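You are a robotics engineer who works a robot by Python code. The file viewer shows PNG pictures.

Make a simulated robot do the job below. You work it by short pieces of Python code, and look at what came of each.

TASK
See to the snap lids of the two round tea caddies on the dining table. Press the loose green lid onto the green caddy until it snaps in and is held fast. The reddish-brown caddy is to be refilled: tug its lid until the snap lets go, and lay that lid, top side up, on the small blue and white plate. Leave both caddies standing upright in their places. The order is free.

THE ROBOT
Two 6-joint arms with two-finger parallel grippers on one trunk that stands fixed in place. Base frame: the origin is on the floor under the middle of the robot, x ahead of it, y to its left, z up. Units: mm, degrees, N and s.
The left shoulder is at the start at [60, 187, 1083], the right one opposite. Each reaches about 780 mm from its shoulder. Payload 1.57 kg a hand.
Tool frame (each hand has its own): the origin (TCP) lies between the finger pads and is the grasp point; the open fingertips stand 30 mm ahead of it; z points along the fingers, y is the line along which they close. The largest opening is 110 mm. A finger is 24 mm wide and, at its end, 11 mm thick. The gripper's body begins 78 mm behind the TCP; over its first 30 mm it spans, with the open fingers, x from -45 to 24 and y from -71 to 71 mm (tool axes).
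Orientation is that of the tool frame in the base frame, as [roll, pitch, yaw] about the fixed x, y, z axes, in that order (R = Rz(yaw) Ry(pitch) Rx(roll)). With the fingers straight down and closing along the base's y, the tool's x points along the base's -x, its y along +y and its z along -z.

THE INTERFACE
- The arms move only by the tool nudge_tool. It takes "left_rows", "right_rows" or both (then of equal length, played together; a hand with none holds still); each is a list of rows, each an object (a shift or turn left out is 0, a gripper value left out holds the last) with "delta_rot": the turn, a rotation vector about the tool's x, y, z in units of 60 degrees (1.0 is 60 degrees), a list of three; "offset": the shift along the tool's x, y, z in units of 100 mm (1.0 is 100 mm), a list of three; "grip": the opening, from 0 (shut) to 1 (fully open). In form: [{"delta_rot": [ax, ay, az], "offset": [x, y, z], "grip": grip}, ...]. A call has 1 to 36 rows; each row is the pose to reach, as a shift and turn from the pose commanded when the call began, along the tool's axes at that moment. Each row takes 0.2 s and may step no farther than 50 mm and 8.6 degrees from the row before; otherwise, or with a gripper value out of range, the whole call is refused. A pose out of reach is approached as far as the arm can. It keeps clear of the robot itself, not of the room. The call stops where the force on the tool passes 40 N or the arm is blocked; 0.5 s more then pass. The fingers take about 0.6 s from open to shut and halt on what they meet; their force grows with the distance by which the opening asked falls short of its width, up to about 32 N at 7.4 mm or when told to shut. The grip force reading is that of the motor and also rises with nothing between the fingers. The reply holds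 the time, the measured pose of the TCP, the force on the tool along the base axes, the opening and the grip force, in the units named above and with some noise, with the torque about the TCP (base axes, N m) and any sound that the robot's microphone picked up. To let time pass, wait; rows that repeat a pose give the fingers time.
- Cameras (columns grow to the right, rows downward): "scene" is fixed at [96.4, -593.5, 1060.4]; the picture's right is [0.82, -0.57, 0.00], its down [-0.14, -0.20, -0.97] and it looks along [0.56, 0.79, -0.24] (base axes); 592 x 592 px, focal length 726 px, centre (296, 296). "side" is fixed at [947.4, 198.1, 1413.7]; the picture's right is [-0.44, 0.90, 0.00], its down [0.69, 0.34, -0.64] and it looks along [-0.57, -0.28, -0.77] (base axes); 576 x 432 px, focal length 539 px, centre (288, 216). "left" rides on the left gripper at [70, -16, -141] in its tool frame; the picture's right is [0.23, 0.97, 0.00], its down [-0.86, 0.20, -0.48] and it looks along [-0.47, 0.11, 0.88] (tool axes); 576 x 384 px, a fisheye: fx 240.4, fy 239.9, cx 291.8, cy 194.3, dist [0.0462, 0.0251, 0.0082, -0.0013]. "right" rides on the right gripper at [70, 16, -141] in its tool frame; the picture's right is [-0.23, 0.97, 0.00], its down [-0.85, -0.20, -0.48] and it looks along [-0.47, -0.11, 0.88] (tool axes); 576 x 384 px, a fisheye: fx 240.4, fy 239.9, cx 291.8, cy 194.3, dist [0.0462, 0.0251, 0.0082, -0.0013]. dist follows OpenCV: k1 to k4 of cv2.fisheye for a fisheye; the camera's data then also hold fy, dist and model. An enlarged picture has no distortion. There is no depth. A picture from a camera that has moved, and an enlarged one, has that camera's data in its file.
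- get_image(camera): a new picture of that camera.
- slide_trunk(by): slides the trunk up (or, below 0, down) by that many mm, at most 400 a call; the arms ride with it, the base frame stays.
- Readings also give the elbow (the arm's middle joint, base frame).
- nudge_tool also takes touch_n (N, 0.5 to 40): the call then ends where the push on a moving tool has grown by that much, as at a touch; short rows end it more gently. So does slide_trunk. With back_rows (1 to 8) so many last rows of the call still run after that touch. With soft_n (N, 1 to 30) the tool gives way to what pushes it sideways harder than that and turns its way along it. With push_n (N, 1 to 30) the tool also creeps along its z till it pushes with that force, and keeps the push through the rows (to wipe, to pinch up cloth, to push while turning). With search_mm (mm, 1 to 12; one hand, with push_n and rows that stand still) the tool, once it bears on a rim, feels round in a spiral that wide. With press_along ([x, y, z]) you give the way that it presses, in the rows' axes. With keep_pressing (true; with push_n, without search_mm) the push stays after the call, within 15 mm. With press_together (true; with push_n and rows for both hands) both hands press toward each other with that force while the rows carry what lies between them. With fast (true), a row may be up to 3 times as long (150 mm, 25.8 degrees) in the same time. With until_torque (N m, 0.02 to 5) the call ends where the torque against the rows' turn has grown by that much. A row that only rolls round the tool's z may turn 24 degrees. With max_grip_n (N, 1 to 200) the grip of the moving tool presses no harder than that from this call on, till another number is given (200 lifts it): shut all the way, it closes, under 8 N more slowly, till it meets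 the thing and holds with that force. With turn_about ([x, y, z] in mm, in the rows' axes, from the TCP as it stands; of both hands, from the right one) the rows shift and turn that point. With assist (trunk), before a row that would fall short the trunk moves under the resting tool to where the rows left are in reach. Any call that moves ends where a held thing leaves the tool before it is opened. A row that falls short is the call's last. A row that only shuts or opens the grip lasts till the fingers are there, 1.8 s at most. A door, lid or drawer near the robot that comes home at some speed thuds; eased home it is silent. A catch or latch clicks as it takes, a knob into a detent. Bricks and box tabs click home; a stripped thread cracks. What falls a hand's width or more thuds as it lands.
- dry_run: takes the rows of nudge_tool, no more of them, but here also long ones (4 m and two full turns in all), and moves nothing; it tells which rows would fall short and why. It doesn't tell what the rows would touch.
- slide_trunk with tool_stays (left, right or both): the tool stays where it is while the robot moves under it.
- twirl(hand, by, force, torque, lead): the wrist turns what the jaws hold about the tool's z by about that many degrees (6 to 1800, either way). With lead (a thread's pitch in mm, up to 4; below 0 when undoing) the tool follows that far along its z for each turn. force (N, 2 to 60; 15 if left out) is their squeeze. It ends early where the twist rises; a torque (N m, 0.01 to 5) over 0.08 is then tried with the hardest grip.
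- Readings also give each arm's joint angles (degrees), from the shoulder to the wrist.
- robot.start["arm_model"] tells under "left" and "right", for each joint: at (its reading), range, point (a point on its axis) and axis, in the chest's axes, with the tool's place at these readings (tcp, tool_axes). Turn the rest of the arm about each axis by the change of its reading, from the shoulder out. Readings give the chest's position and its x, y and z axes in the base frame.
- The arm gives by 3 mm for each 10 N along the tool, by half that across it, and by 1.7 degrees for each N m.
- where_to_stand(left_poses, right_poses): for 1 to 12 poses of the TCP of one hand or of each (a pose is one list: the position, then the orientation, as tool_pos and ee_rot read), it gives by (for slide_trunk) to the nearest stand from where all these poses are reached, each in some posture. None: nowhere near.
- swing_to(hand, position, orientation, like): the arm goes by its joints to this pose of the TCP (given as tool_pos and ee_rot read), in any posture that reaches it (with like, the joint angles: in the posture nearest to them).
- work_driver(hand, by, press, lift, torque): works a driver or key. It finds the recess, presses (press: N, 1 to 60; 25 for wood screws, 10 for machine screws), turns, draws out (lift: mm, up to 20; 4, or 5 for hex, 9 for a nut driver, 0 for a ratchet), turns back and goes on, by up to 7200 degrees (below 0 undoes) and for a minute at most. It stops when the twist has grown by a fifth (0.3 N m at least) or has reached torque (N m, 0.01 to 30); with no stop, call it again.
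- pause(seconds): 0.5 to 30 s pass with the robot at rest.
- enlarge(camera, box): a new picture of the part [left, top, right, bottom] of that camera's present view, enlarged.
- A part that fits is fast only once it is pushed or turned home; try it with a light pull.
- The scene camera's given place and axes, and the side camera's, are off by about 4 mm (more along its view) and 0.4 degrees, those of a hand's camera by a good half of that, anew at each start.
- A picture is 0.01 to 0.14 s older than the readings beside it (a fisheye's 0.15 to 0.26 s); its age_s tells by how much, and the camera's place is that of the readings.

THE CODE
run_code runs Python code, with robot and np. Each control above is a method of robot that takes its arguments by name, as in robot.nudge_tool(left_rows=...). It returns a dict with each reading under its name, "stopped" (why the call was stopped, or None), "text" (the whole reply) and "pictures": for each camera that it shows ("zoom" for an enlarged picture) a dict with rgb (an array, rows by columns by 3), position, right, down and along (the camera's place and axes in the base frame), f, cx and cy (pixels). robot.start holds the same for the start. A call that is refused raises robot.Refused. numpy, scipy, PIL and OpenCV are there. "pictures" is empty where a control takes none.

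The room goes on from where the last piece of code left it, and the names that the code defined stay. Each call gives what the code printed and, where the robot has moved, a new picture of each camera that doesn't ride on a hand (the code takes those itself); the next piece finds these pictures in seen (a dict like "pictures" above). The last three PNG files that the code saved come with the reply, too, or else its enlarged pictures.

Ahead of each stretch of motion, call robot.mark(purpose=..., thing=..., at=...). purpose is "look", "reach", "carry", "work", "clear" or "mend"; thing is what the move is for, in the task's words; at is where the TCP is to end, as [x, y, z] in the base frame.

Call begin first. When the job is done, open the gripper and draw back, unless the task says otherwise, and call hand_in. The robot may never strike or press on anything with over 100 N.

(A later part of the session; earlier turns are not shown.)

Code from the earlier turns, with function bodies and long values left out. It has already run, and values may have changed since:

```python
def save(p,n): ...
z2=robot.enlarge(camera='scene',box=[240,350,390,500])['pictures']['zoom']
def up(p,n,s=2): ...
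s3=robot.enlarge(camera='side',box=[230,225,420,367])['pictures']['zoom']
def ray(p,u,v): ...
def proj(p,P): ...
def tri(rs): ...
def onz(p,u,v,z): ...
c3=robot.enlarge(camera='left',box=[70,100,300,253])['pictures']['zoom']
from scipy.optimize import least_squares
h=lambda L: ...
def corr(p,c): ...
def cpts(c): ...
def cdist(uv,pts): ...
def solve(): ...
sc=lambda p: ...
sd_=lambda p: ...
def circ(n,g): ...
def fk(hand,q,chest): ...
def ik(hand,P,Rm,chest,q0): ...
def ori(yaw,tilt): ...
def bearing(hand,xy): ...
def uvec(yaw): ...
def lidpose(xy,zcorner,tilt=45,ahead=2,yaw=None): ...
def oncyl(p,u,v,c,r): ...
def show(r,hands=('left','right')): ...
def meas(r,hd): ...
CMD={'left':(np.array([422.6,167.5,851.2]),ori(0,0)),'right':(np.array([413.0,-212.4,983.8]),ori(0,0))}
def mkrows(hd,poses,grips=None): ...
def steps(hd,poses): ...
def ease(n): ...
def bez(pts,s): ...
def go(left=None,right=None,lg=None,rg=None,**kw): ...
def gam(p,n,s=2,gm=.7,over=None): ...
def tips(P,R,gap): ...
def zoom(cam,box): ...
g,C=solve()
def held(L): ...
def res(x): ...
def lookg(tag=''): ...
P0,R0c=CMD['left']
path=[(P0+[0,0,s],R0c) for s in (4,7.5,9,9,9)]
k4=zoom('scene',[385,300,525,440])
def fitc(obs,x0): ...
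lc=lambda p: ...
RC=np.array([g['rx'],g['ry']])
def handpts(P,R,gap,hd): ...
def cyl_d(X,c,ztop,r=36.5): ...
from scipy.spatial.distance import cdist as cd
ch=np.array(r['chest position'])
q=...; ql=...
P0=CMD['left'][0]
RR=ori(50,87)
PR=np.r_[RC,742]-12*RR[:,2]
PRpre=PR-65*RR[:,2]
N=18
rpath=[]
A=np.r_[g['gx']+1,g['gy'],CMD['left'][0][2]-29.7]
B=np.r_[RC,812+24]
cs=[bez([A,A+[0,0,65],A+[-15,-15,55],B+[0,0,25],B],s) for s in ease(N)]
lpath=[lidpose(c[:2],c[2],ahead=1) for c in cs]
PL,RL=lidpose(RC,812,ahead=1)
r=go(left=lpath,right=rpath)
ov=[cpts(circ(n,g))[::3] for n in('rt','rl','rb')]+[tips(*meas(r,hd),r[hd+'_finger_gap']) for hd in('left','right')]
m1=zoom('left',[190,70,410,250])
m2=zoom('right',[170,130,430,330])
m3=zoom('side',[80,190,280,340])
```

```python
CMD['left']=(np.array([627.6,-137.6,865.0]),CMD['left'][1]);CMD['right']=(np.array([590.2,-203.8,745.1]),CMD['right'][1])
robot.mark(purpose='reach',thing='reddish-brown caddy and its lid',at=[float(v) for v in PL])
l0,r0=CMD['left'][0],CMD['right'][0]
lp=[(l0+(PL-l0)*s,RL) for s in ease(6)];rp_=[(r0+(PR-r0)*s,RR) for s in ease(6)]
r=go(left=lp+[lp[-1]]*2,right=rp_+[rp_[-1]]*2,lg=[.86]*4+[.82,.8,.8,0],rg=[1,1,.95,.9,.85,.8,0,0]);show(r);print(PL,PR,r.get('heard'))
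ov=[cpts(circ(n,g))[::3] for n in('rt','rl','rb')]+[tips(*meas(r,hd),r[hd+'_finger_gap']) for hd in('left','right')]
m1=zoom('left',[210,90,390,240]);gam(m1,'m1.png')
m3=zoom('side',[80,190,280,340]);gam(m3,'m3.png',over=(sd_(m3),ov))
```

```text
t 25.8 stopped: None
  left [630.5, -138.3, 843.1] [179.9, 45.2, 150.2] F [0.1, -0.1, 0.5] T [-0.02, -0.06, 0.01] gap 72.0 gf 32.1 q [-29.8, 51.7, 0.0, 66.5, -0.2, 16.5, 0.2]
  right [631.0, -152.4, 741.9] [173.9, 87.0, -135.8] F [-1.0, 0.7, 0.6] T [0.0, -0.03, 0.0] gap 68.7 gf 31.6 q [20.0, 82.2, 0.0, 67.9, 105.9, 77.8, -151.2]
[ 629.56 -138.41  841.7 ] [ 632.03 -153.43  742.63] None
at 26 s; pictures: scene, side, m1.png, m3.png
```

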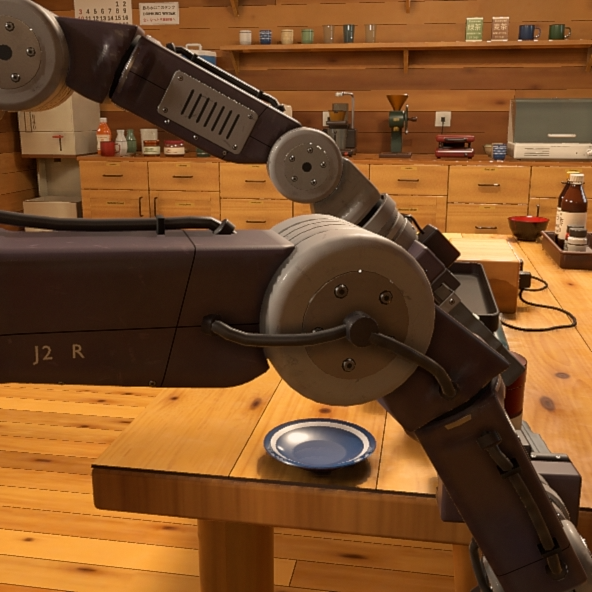

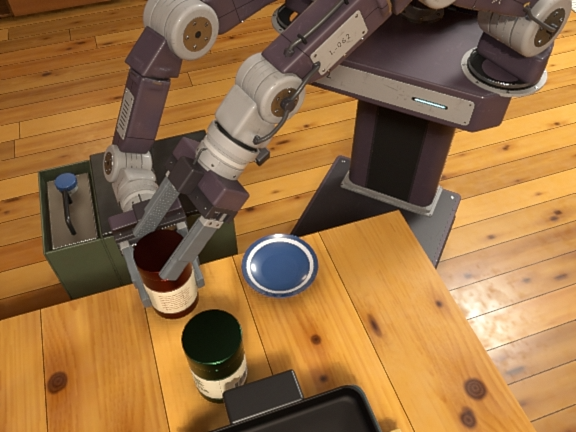

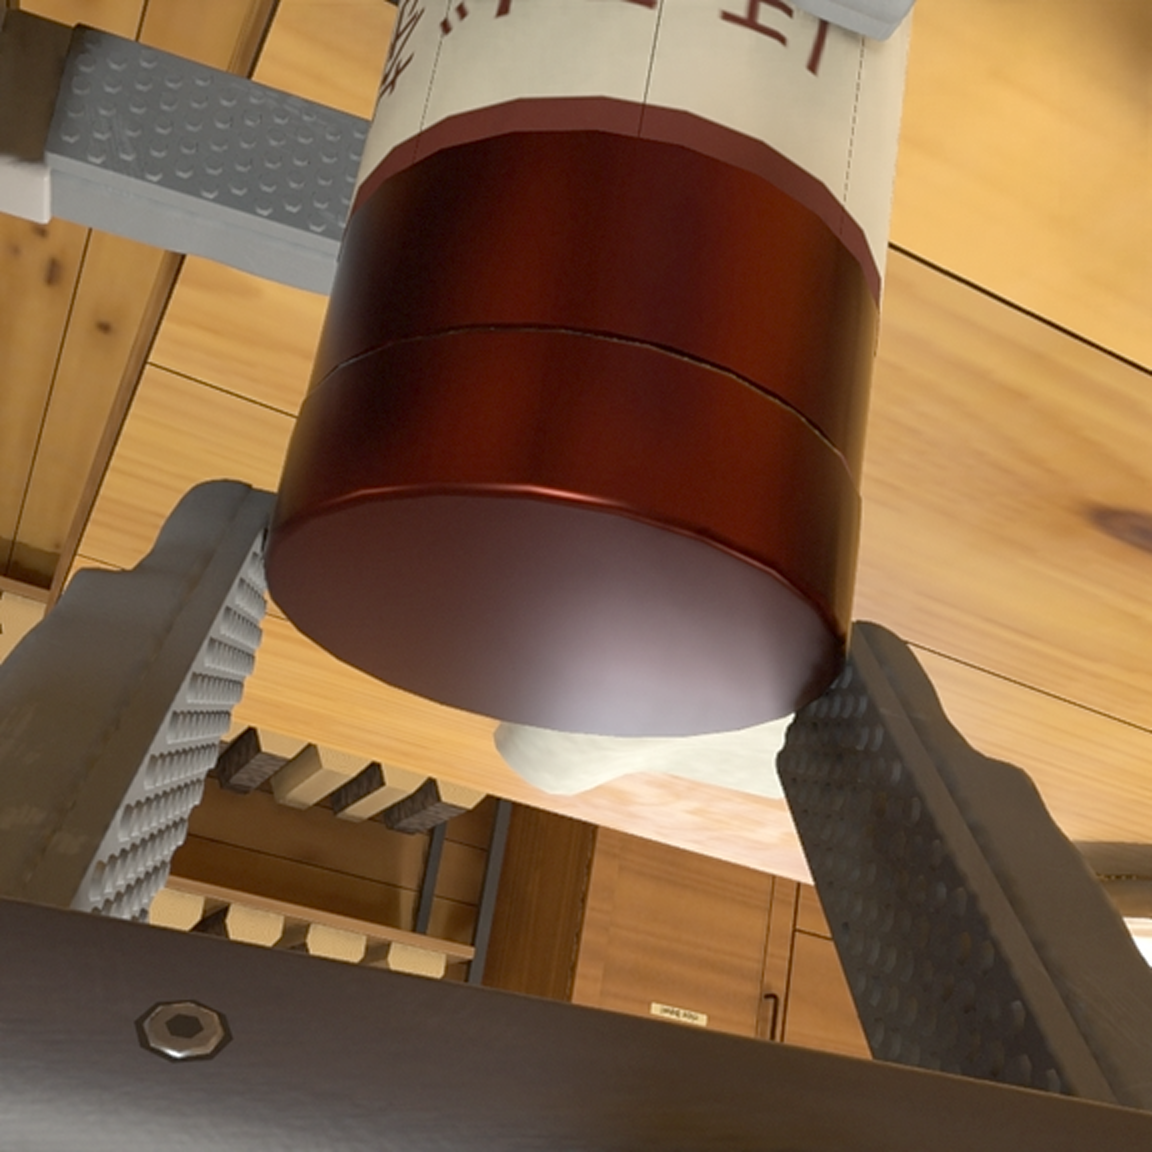

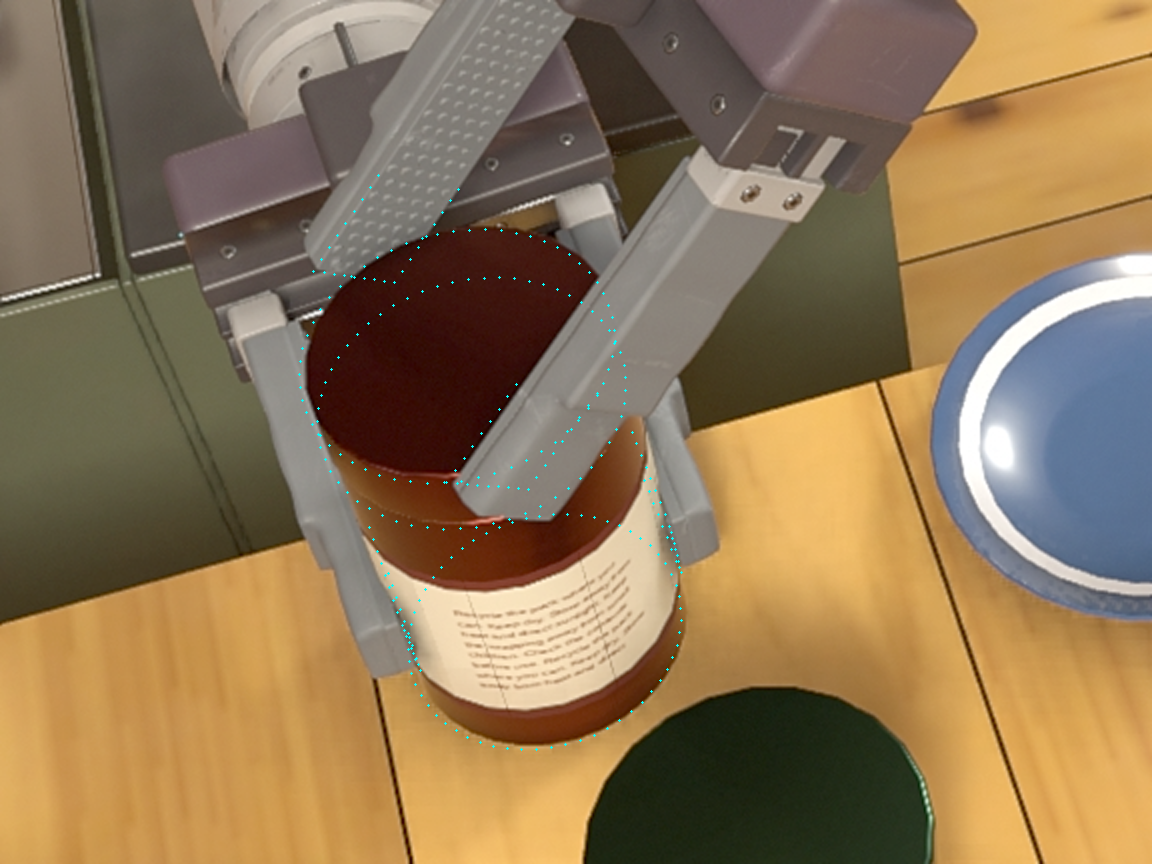

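```python
Pgrasp2,Rgrasp2=meas(r,'left')
l0,r0=CMD['left'][0],CMD['right'][0]
robot.mark(purpose='work',thing='lid of the reddish-brown caddy',at=[float(v) for v in l0+[0,0,30]])
ups=[2,5,8,11,14,17,20,23,26.5,30]
r=go(left=[(l0+[0,0,s],RL) for s in ups],right=[(r0-[0,0,min(3,s*.35)],RR) for s in ups]);print(r['text'])
m1=zoom('left',[210,70,390,240]);gam(m1,'m1.png')
m3=zoom('side',[80,190,280,340]);gam(m3,'m3.png',over=(sd_(m3),ov[:3]))
```

```text
t: 28.1
left_tool_pos: [627.3, -138.5, 872.5]
left_ee_rot: [179.9, 45.2, 150.2]
left_wrist_force: [1.1, -0.5, -0.7]
left_wrist_torque: [0.01, -0.03, 0.0]
left_finger_gap: 72.0
left_grip_force: 31.7
left_joint angles: [-29.9, 49.2, 0.0, 64.5, -0.3, 21.1, 0.4]
left_elbow: [267.1, 68.4, 1113.1]
right_tool_pos: [631.1, -152.5, 741.7]
right_ee_rot: [176.3, 87.2, -133.6]
right_wrist_force: [-0.6, 0.3, 8.4]
right_wrist_torque: [0.0, 0.03, 0.01]
right_finger_gap: 68.7
right_grip_force: 31.8
right_joint angles: [20.0, 82.6, 0.0, 67.3, 105.9, 77.8, -151.0]
right_elbow: [330.5, -285.2, 956.3]
left joints allow a turn about the tool's z of: [170.0, -170.0]
right joints allow a turn about the tool's z of: [320.0, -20.0]
trunk travel left (down, up): [-481.0, 509.0]
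chest position: [1.1, -0.9, 952.9]
chest axes: [[1.0, 0.0, -0.0009], [0.0, 1.0, 0.0008], [0.0009, -0.0008, 1.0]]
heard: pop
at 28 s; pictures: scene, side, m1.png, m3.png
```

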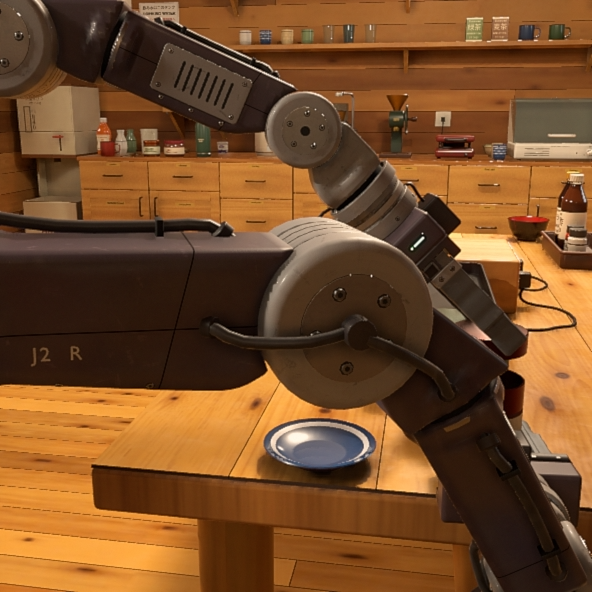

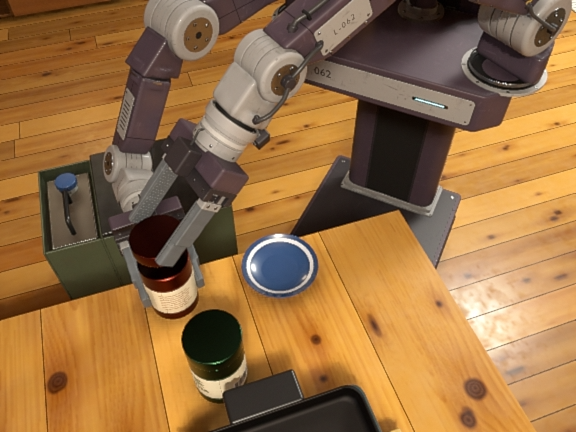

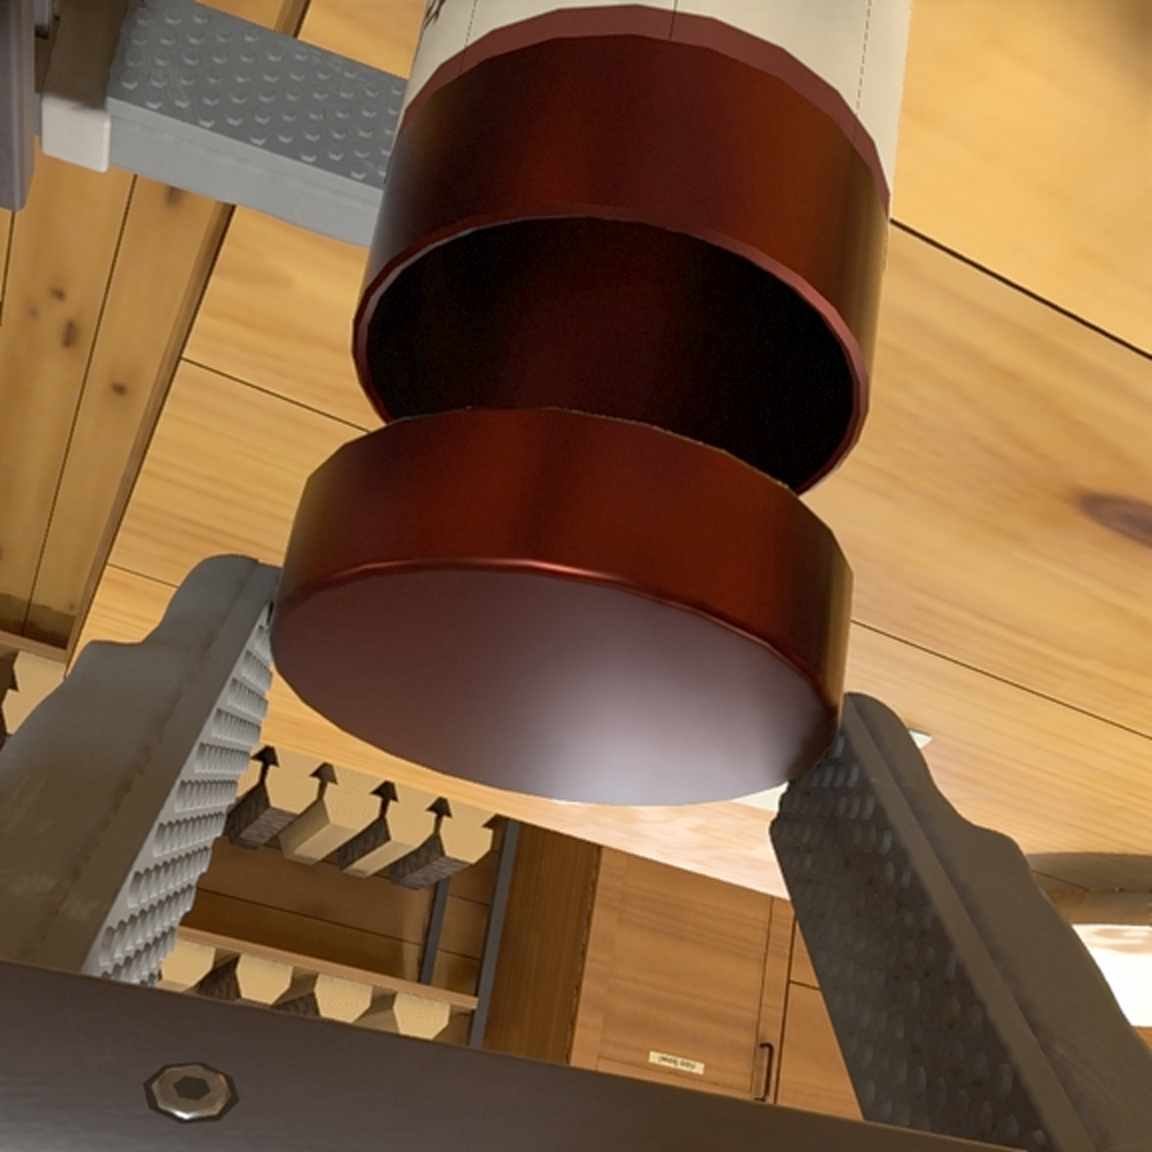

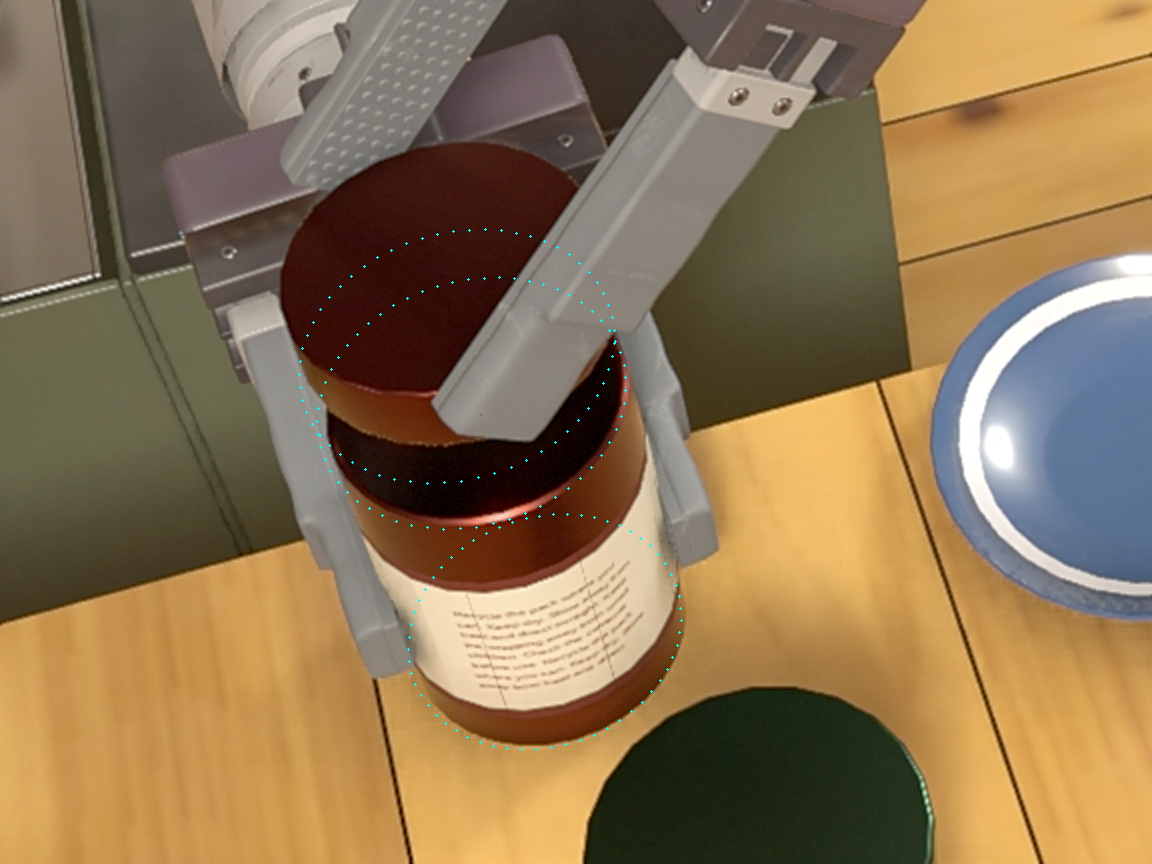

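```python
CMD['left']=(np.array([628.3,-138.5,872.4]),RL)
PC=np.array([g['px'],g['py']])
A=CMD['left'][0]+RL@[12,0,30]-3*uvec(bearing('left',RC));B=np.r_[PC,731]
N=13
cs=[bez([A,A+[-45,48,8],B+[-3,3,115],B],s) for s in ease(N)]
lpath=[lidpose(c[:2],c[2],ahead=3) for c in cs]
r1=CMD['right'][0]+[0,0,3];r2=r1-115*RR[:,2]+[0,0,25]
rpath=[(r1,RR)]*6+[(bez([r1,r1-70*RR[:,2],r2],s),RR) for s in ease(N-6)]
dm=[]
for (P,R),(Pl,Rl),c in zip(rpath,lpath,cs):
    X=handpts(P,R,110,'right');Y=np.r_[handpts(Pl,Rl,72,'left'),cpts((c[0],c[1],c[2]-9,36.5))[::6]]
    dm.append((round(cd(X,Y).min()),round(cyl_d(Y,RC,804)),round(cyl_d(Y,[g['gx'],g['gy']],824))))
print(dm,steps('left',lpath),steps('right',rpath))
t=robot.dry_run(left_rows=mkrows('left',lpath),right_rows=mkrows('right',rpath))['text'];print(t)
assert np.min(dm)>20 and 'every row' in t
robot.mark(purpose='carry',thing='lid of the reddish-brown caddy',at=[float(v) for v in lpath[-1][0]-[0,0,11]])
r=go(left=lpath,right=rpath,rg=[None]+[1]*(N-1));show(r);print(CMD['left'][0],r.get('heard'))
P,R=meas(r,'left')
ov=[cpts((*PC,z,36.4))[::3] for z in(722,741)]+[cpts(circ('pl',g))[::3]]
n1=zoom('scene',[250,360,390,500]);gam(n1,'m1.png',over=(sc(n1),ov))
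n2=zoom('side',[210,205,350,310]);gam(n2,'m2.png',over=(sd_(n2),ov))
n3=zoom('left',[170,50,430,250]);gam(n3,'m3.png')
```

```text
[(65, 31, 66), (68, 32, 65), (69, 32, 65), (70, 32, 68), (70, 30, 71), (70, 37, 78), (67, 51, 87), (64, 66, 97), (69, 80, 107), (75, 89, 114), (83, 93, 117), (95, 95, 118), (101, 95, 118)] (np.float64(22.400484551495563), np.float64(0.7413757200699069)) (np.float64(22.404276101840317), np.float64(0.0))
every row is in reach
t 31.2 stopped: None
  left [518.1, -17.6, 760.9] [179.7, 44.8, 155.4] F [-0.8, 0.0, -0.7] T [-0.01, -0.01, 0.01] gap 72.0 gf 31.6 q [-24.3, 38.9, 0.0, 119.5, 0.3, -23.5, -0.5]
  right [557.3, -241.4, 774.4] [174.6, 87.1, -135.2] F [0.2, 0.4, 0.5] T [-0.01, -0.03, 0.0] gap 110.3 gf 0.1 q [35.0, 73.5, 0.0, 82.4, 93.2, 85.4, -155.7]
[515.88 -17.91 760.7 ] None
at 31 s; pictures: scene, side, m1.png, m2.png, m3.png
```

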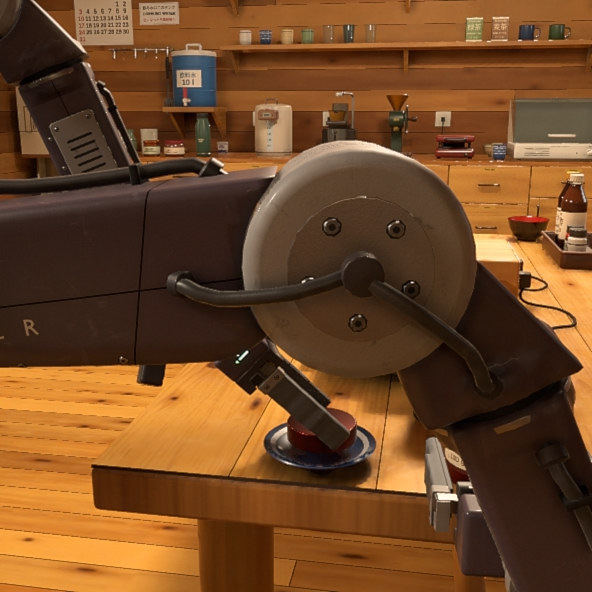

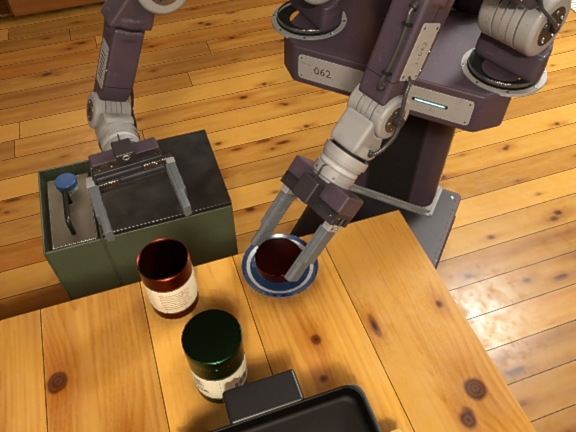

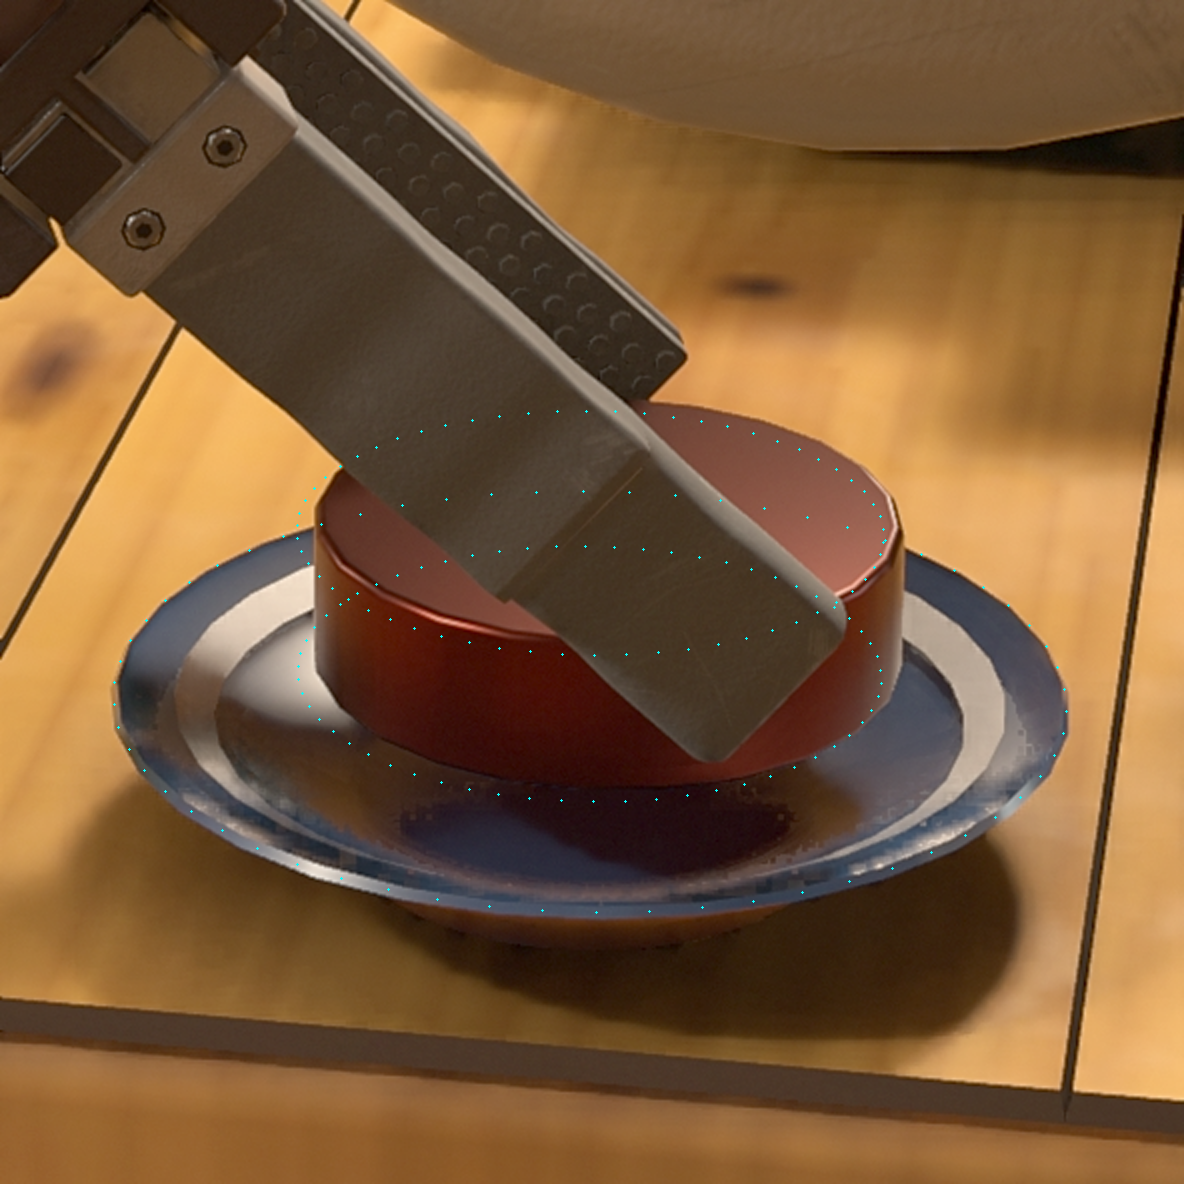

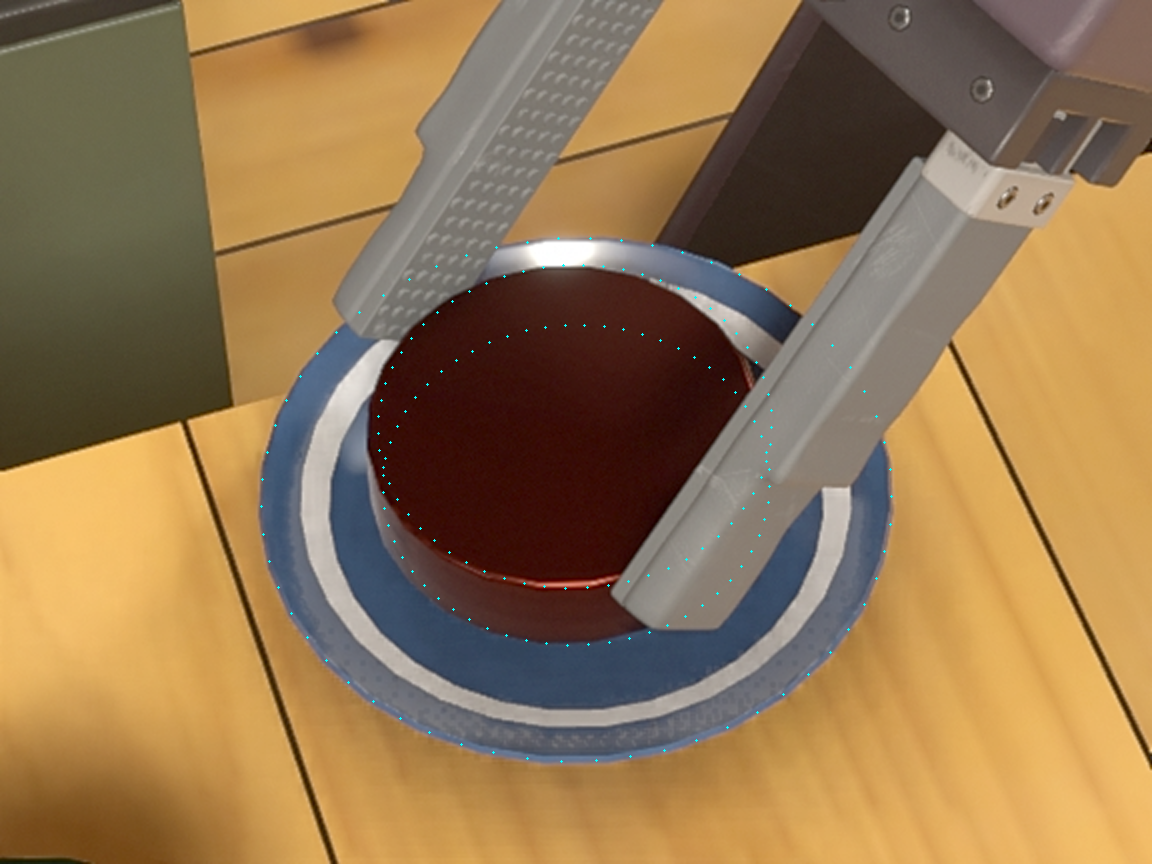

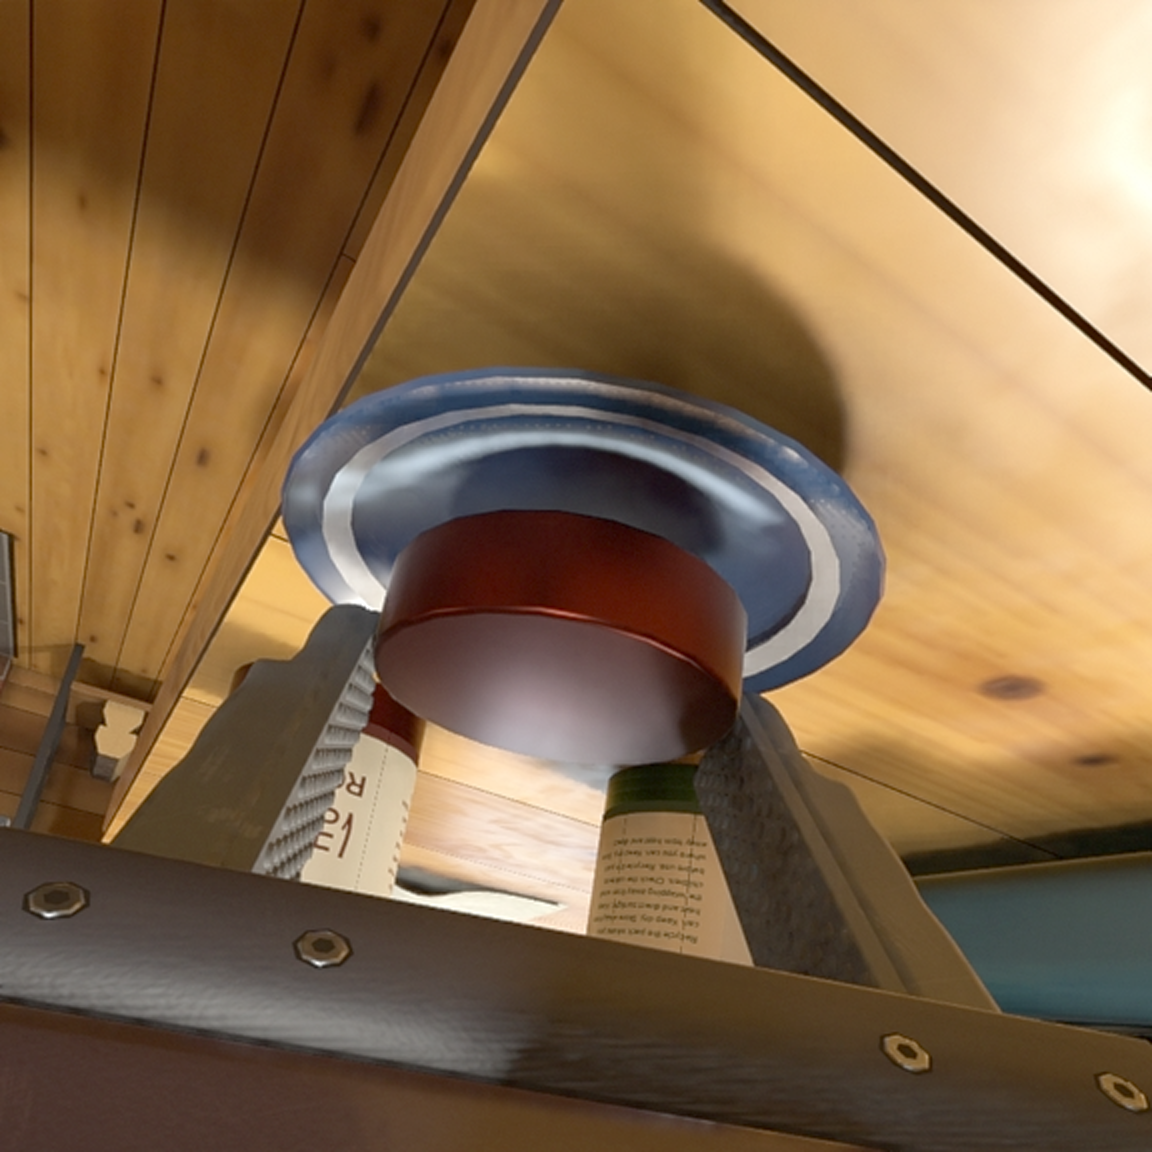

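```python
P0,R0c=CMD['left'];P1=P0+[-1.7,1.2,0]
robot.mark(purpose='carry',thing='lid of the reddish-brown caddy',at=[float(v) for v in P1-[0,0,13]])
r=go(left=[(P1-[0,0,s],R0c) for s in (4,8,10.5,12.5,14,15.5,17,18.5,20,21.5)],touch_n=3);show(r,['left']);print(r.get('heard'))
n1=zoom('scene',[250,360,390,500]);gam(n1,'m1.png',over=(sc(n1),ov[2:]))
n3=zoom('left',[170,50,430,250]);gam(n3,'m3.png')
```

```text
t 33.1 stopped: stopped in row 7 (left hand): the force on the tool changed by as much as was asked; the commanded pose now lies on the row's line, as far along as the tool got
  left [516.7, -17.8, 749.2] [179.6, 45.0, 155.5] F [0.2, 1.1, 0.3] T [0.0, 0.03, 0.01] gap 72.0 gf 31.9 q [-24.2, 40.9, 0.0, 120.1, 0.2, -26.2, -0.5]
None
at 33 s; pictures: scene, side, m1.png, m3.png
```

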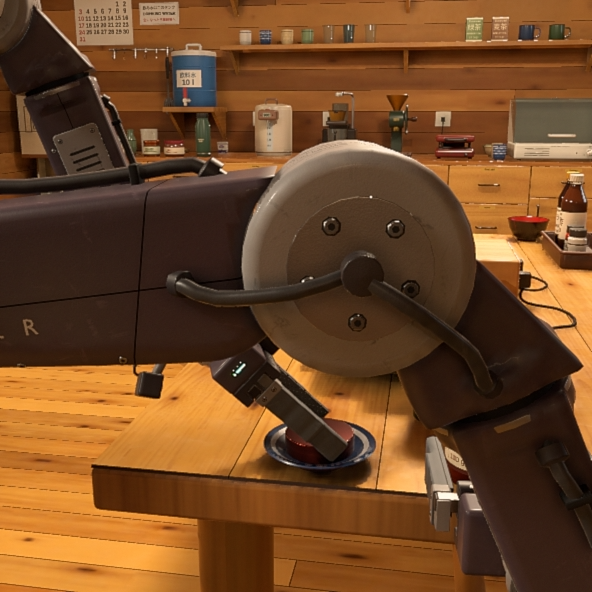

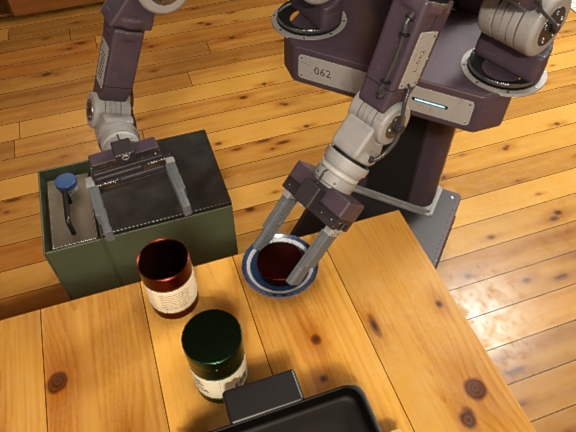

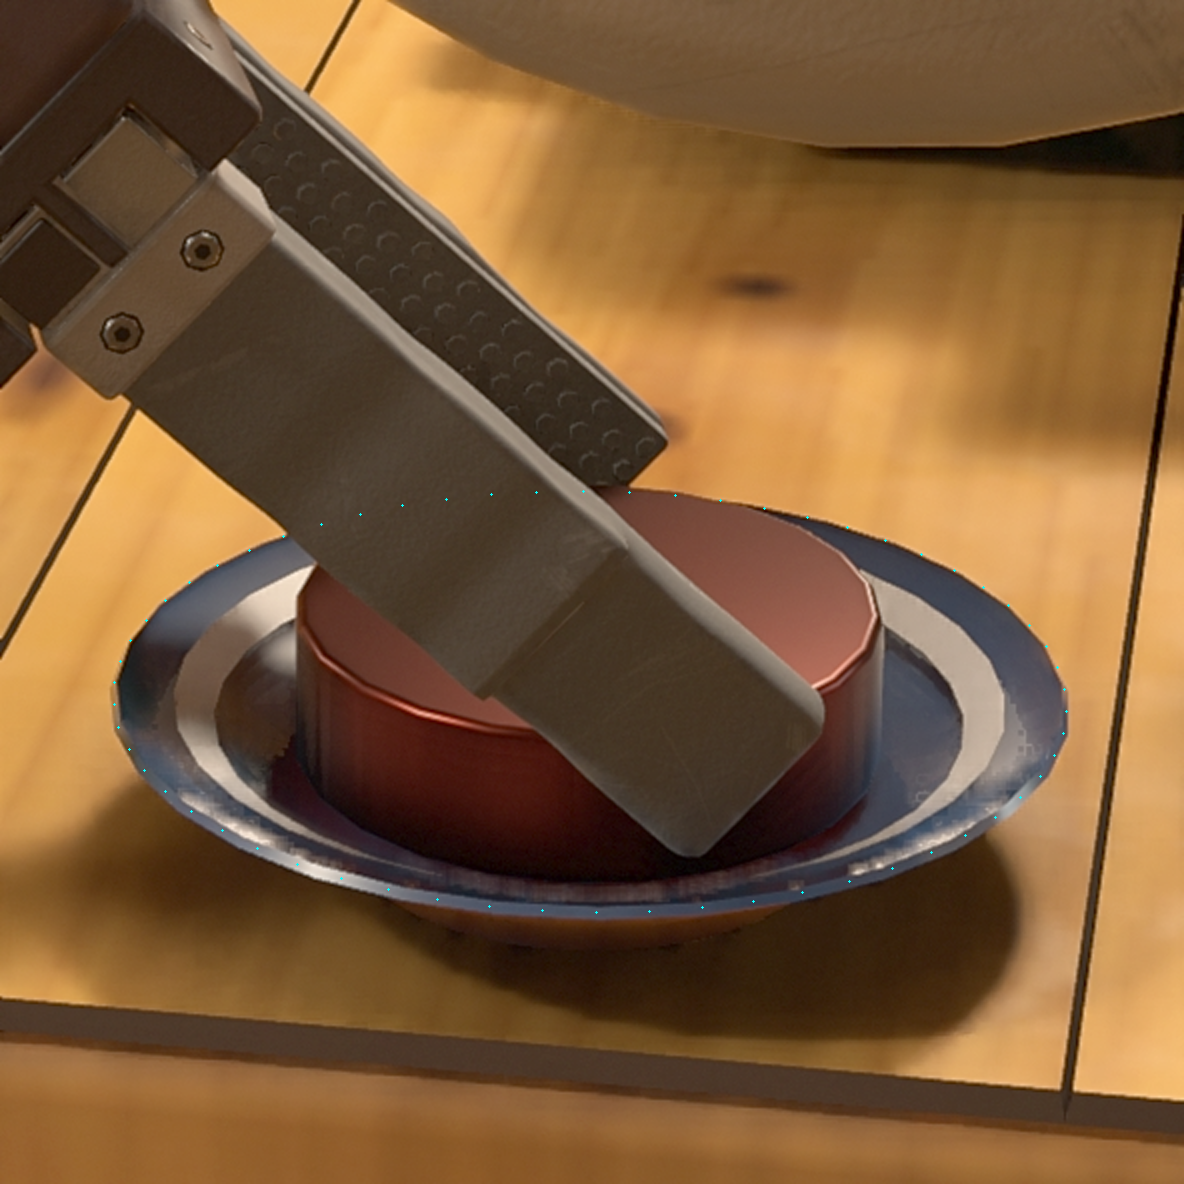

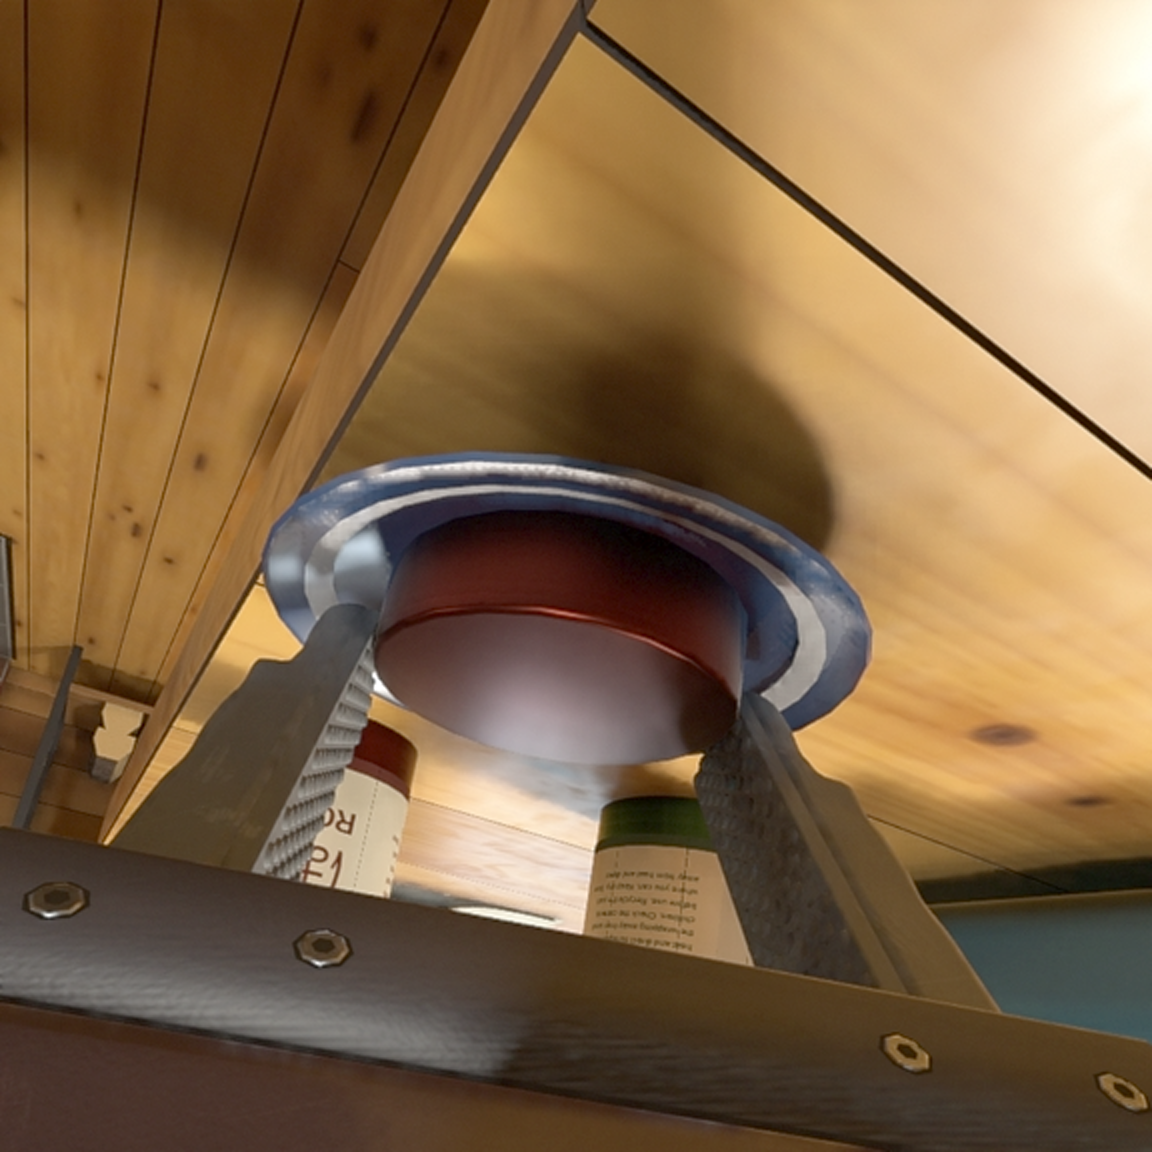

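```python
P0,R0c=CMD['left'];u=uvec(bearing('left',PC));Pe=P0+[0,0,115]-60*u
robot.mark(purpose='clear',thing='lid of the reddish-brown caddy on the plate',at=[float(v) for v in Pe])
r=go(left=[(P0,R0c)],lg=[.74]);show(r,['left'])
assert r['left_finger_gap']>78
r=go(left=[(bez([P0,P0+[0,0,65],Pe],s),R0c) for s in ease(7)],lg=[.74,.74,.85,1,1,1,1]);show(r);print(r.get('heard'))
ov=[cpts(circ(n,g))[::3] for n in('gb','rb','pl')]
n2=zoom('side',[110,210,390,420]);gam(n2,'m2.png',over=(sd_(n2),ov))
n1=zoom('scene',[250,360,390,500]);gam(n1,'m1.png')
n3=zoom('left',[150,40,430,270]);gam(n3,'m3.png')
```

```text
t 33.6 stopped: None
  left [516.5, -17.1, 750.1] [-179.8, 45.0, 155.9] F [-1.4, -0.7, 2.8] T [0.06, -0.07, -0.01] gap 81.2 gf 0.0 q [-23.8, 40.7, 0.0, 119.9, -1.1, -25.7, 0.7]
t 35.5 stopped: None
  left [460.5, 7.9, 861.3] [-179.9, 44.7, 155.6] F [0.2, -0.9, 0.1] T [-0.02, 0.0, -0.01] gap 110.1 gf 0.0 q [-23.9, 13.3, 0.0, 132.4, -2.1, -10.6, 1.8]
  right [559.8, -241.8, 773.3] [174.0, 87.2, -135.8] F [-0.3, -0.3, -0.1] T [0.03, 0.0, 0.02] gap 110.3 gf 0.1 q [35.0, 73.5, 0.0, 82.2, 93.2, 85.5, -155.5]
None
at 36 s; pictures: scene, side, m2.png, m1.png, m3.png
```

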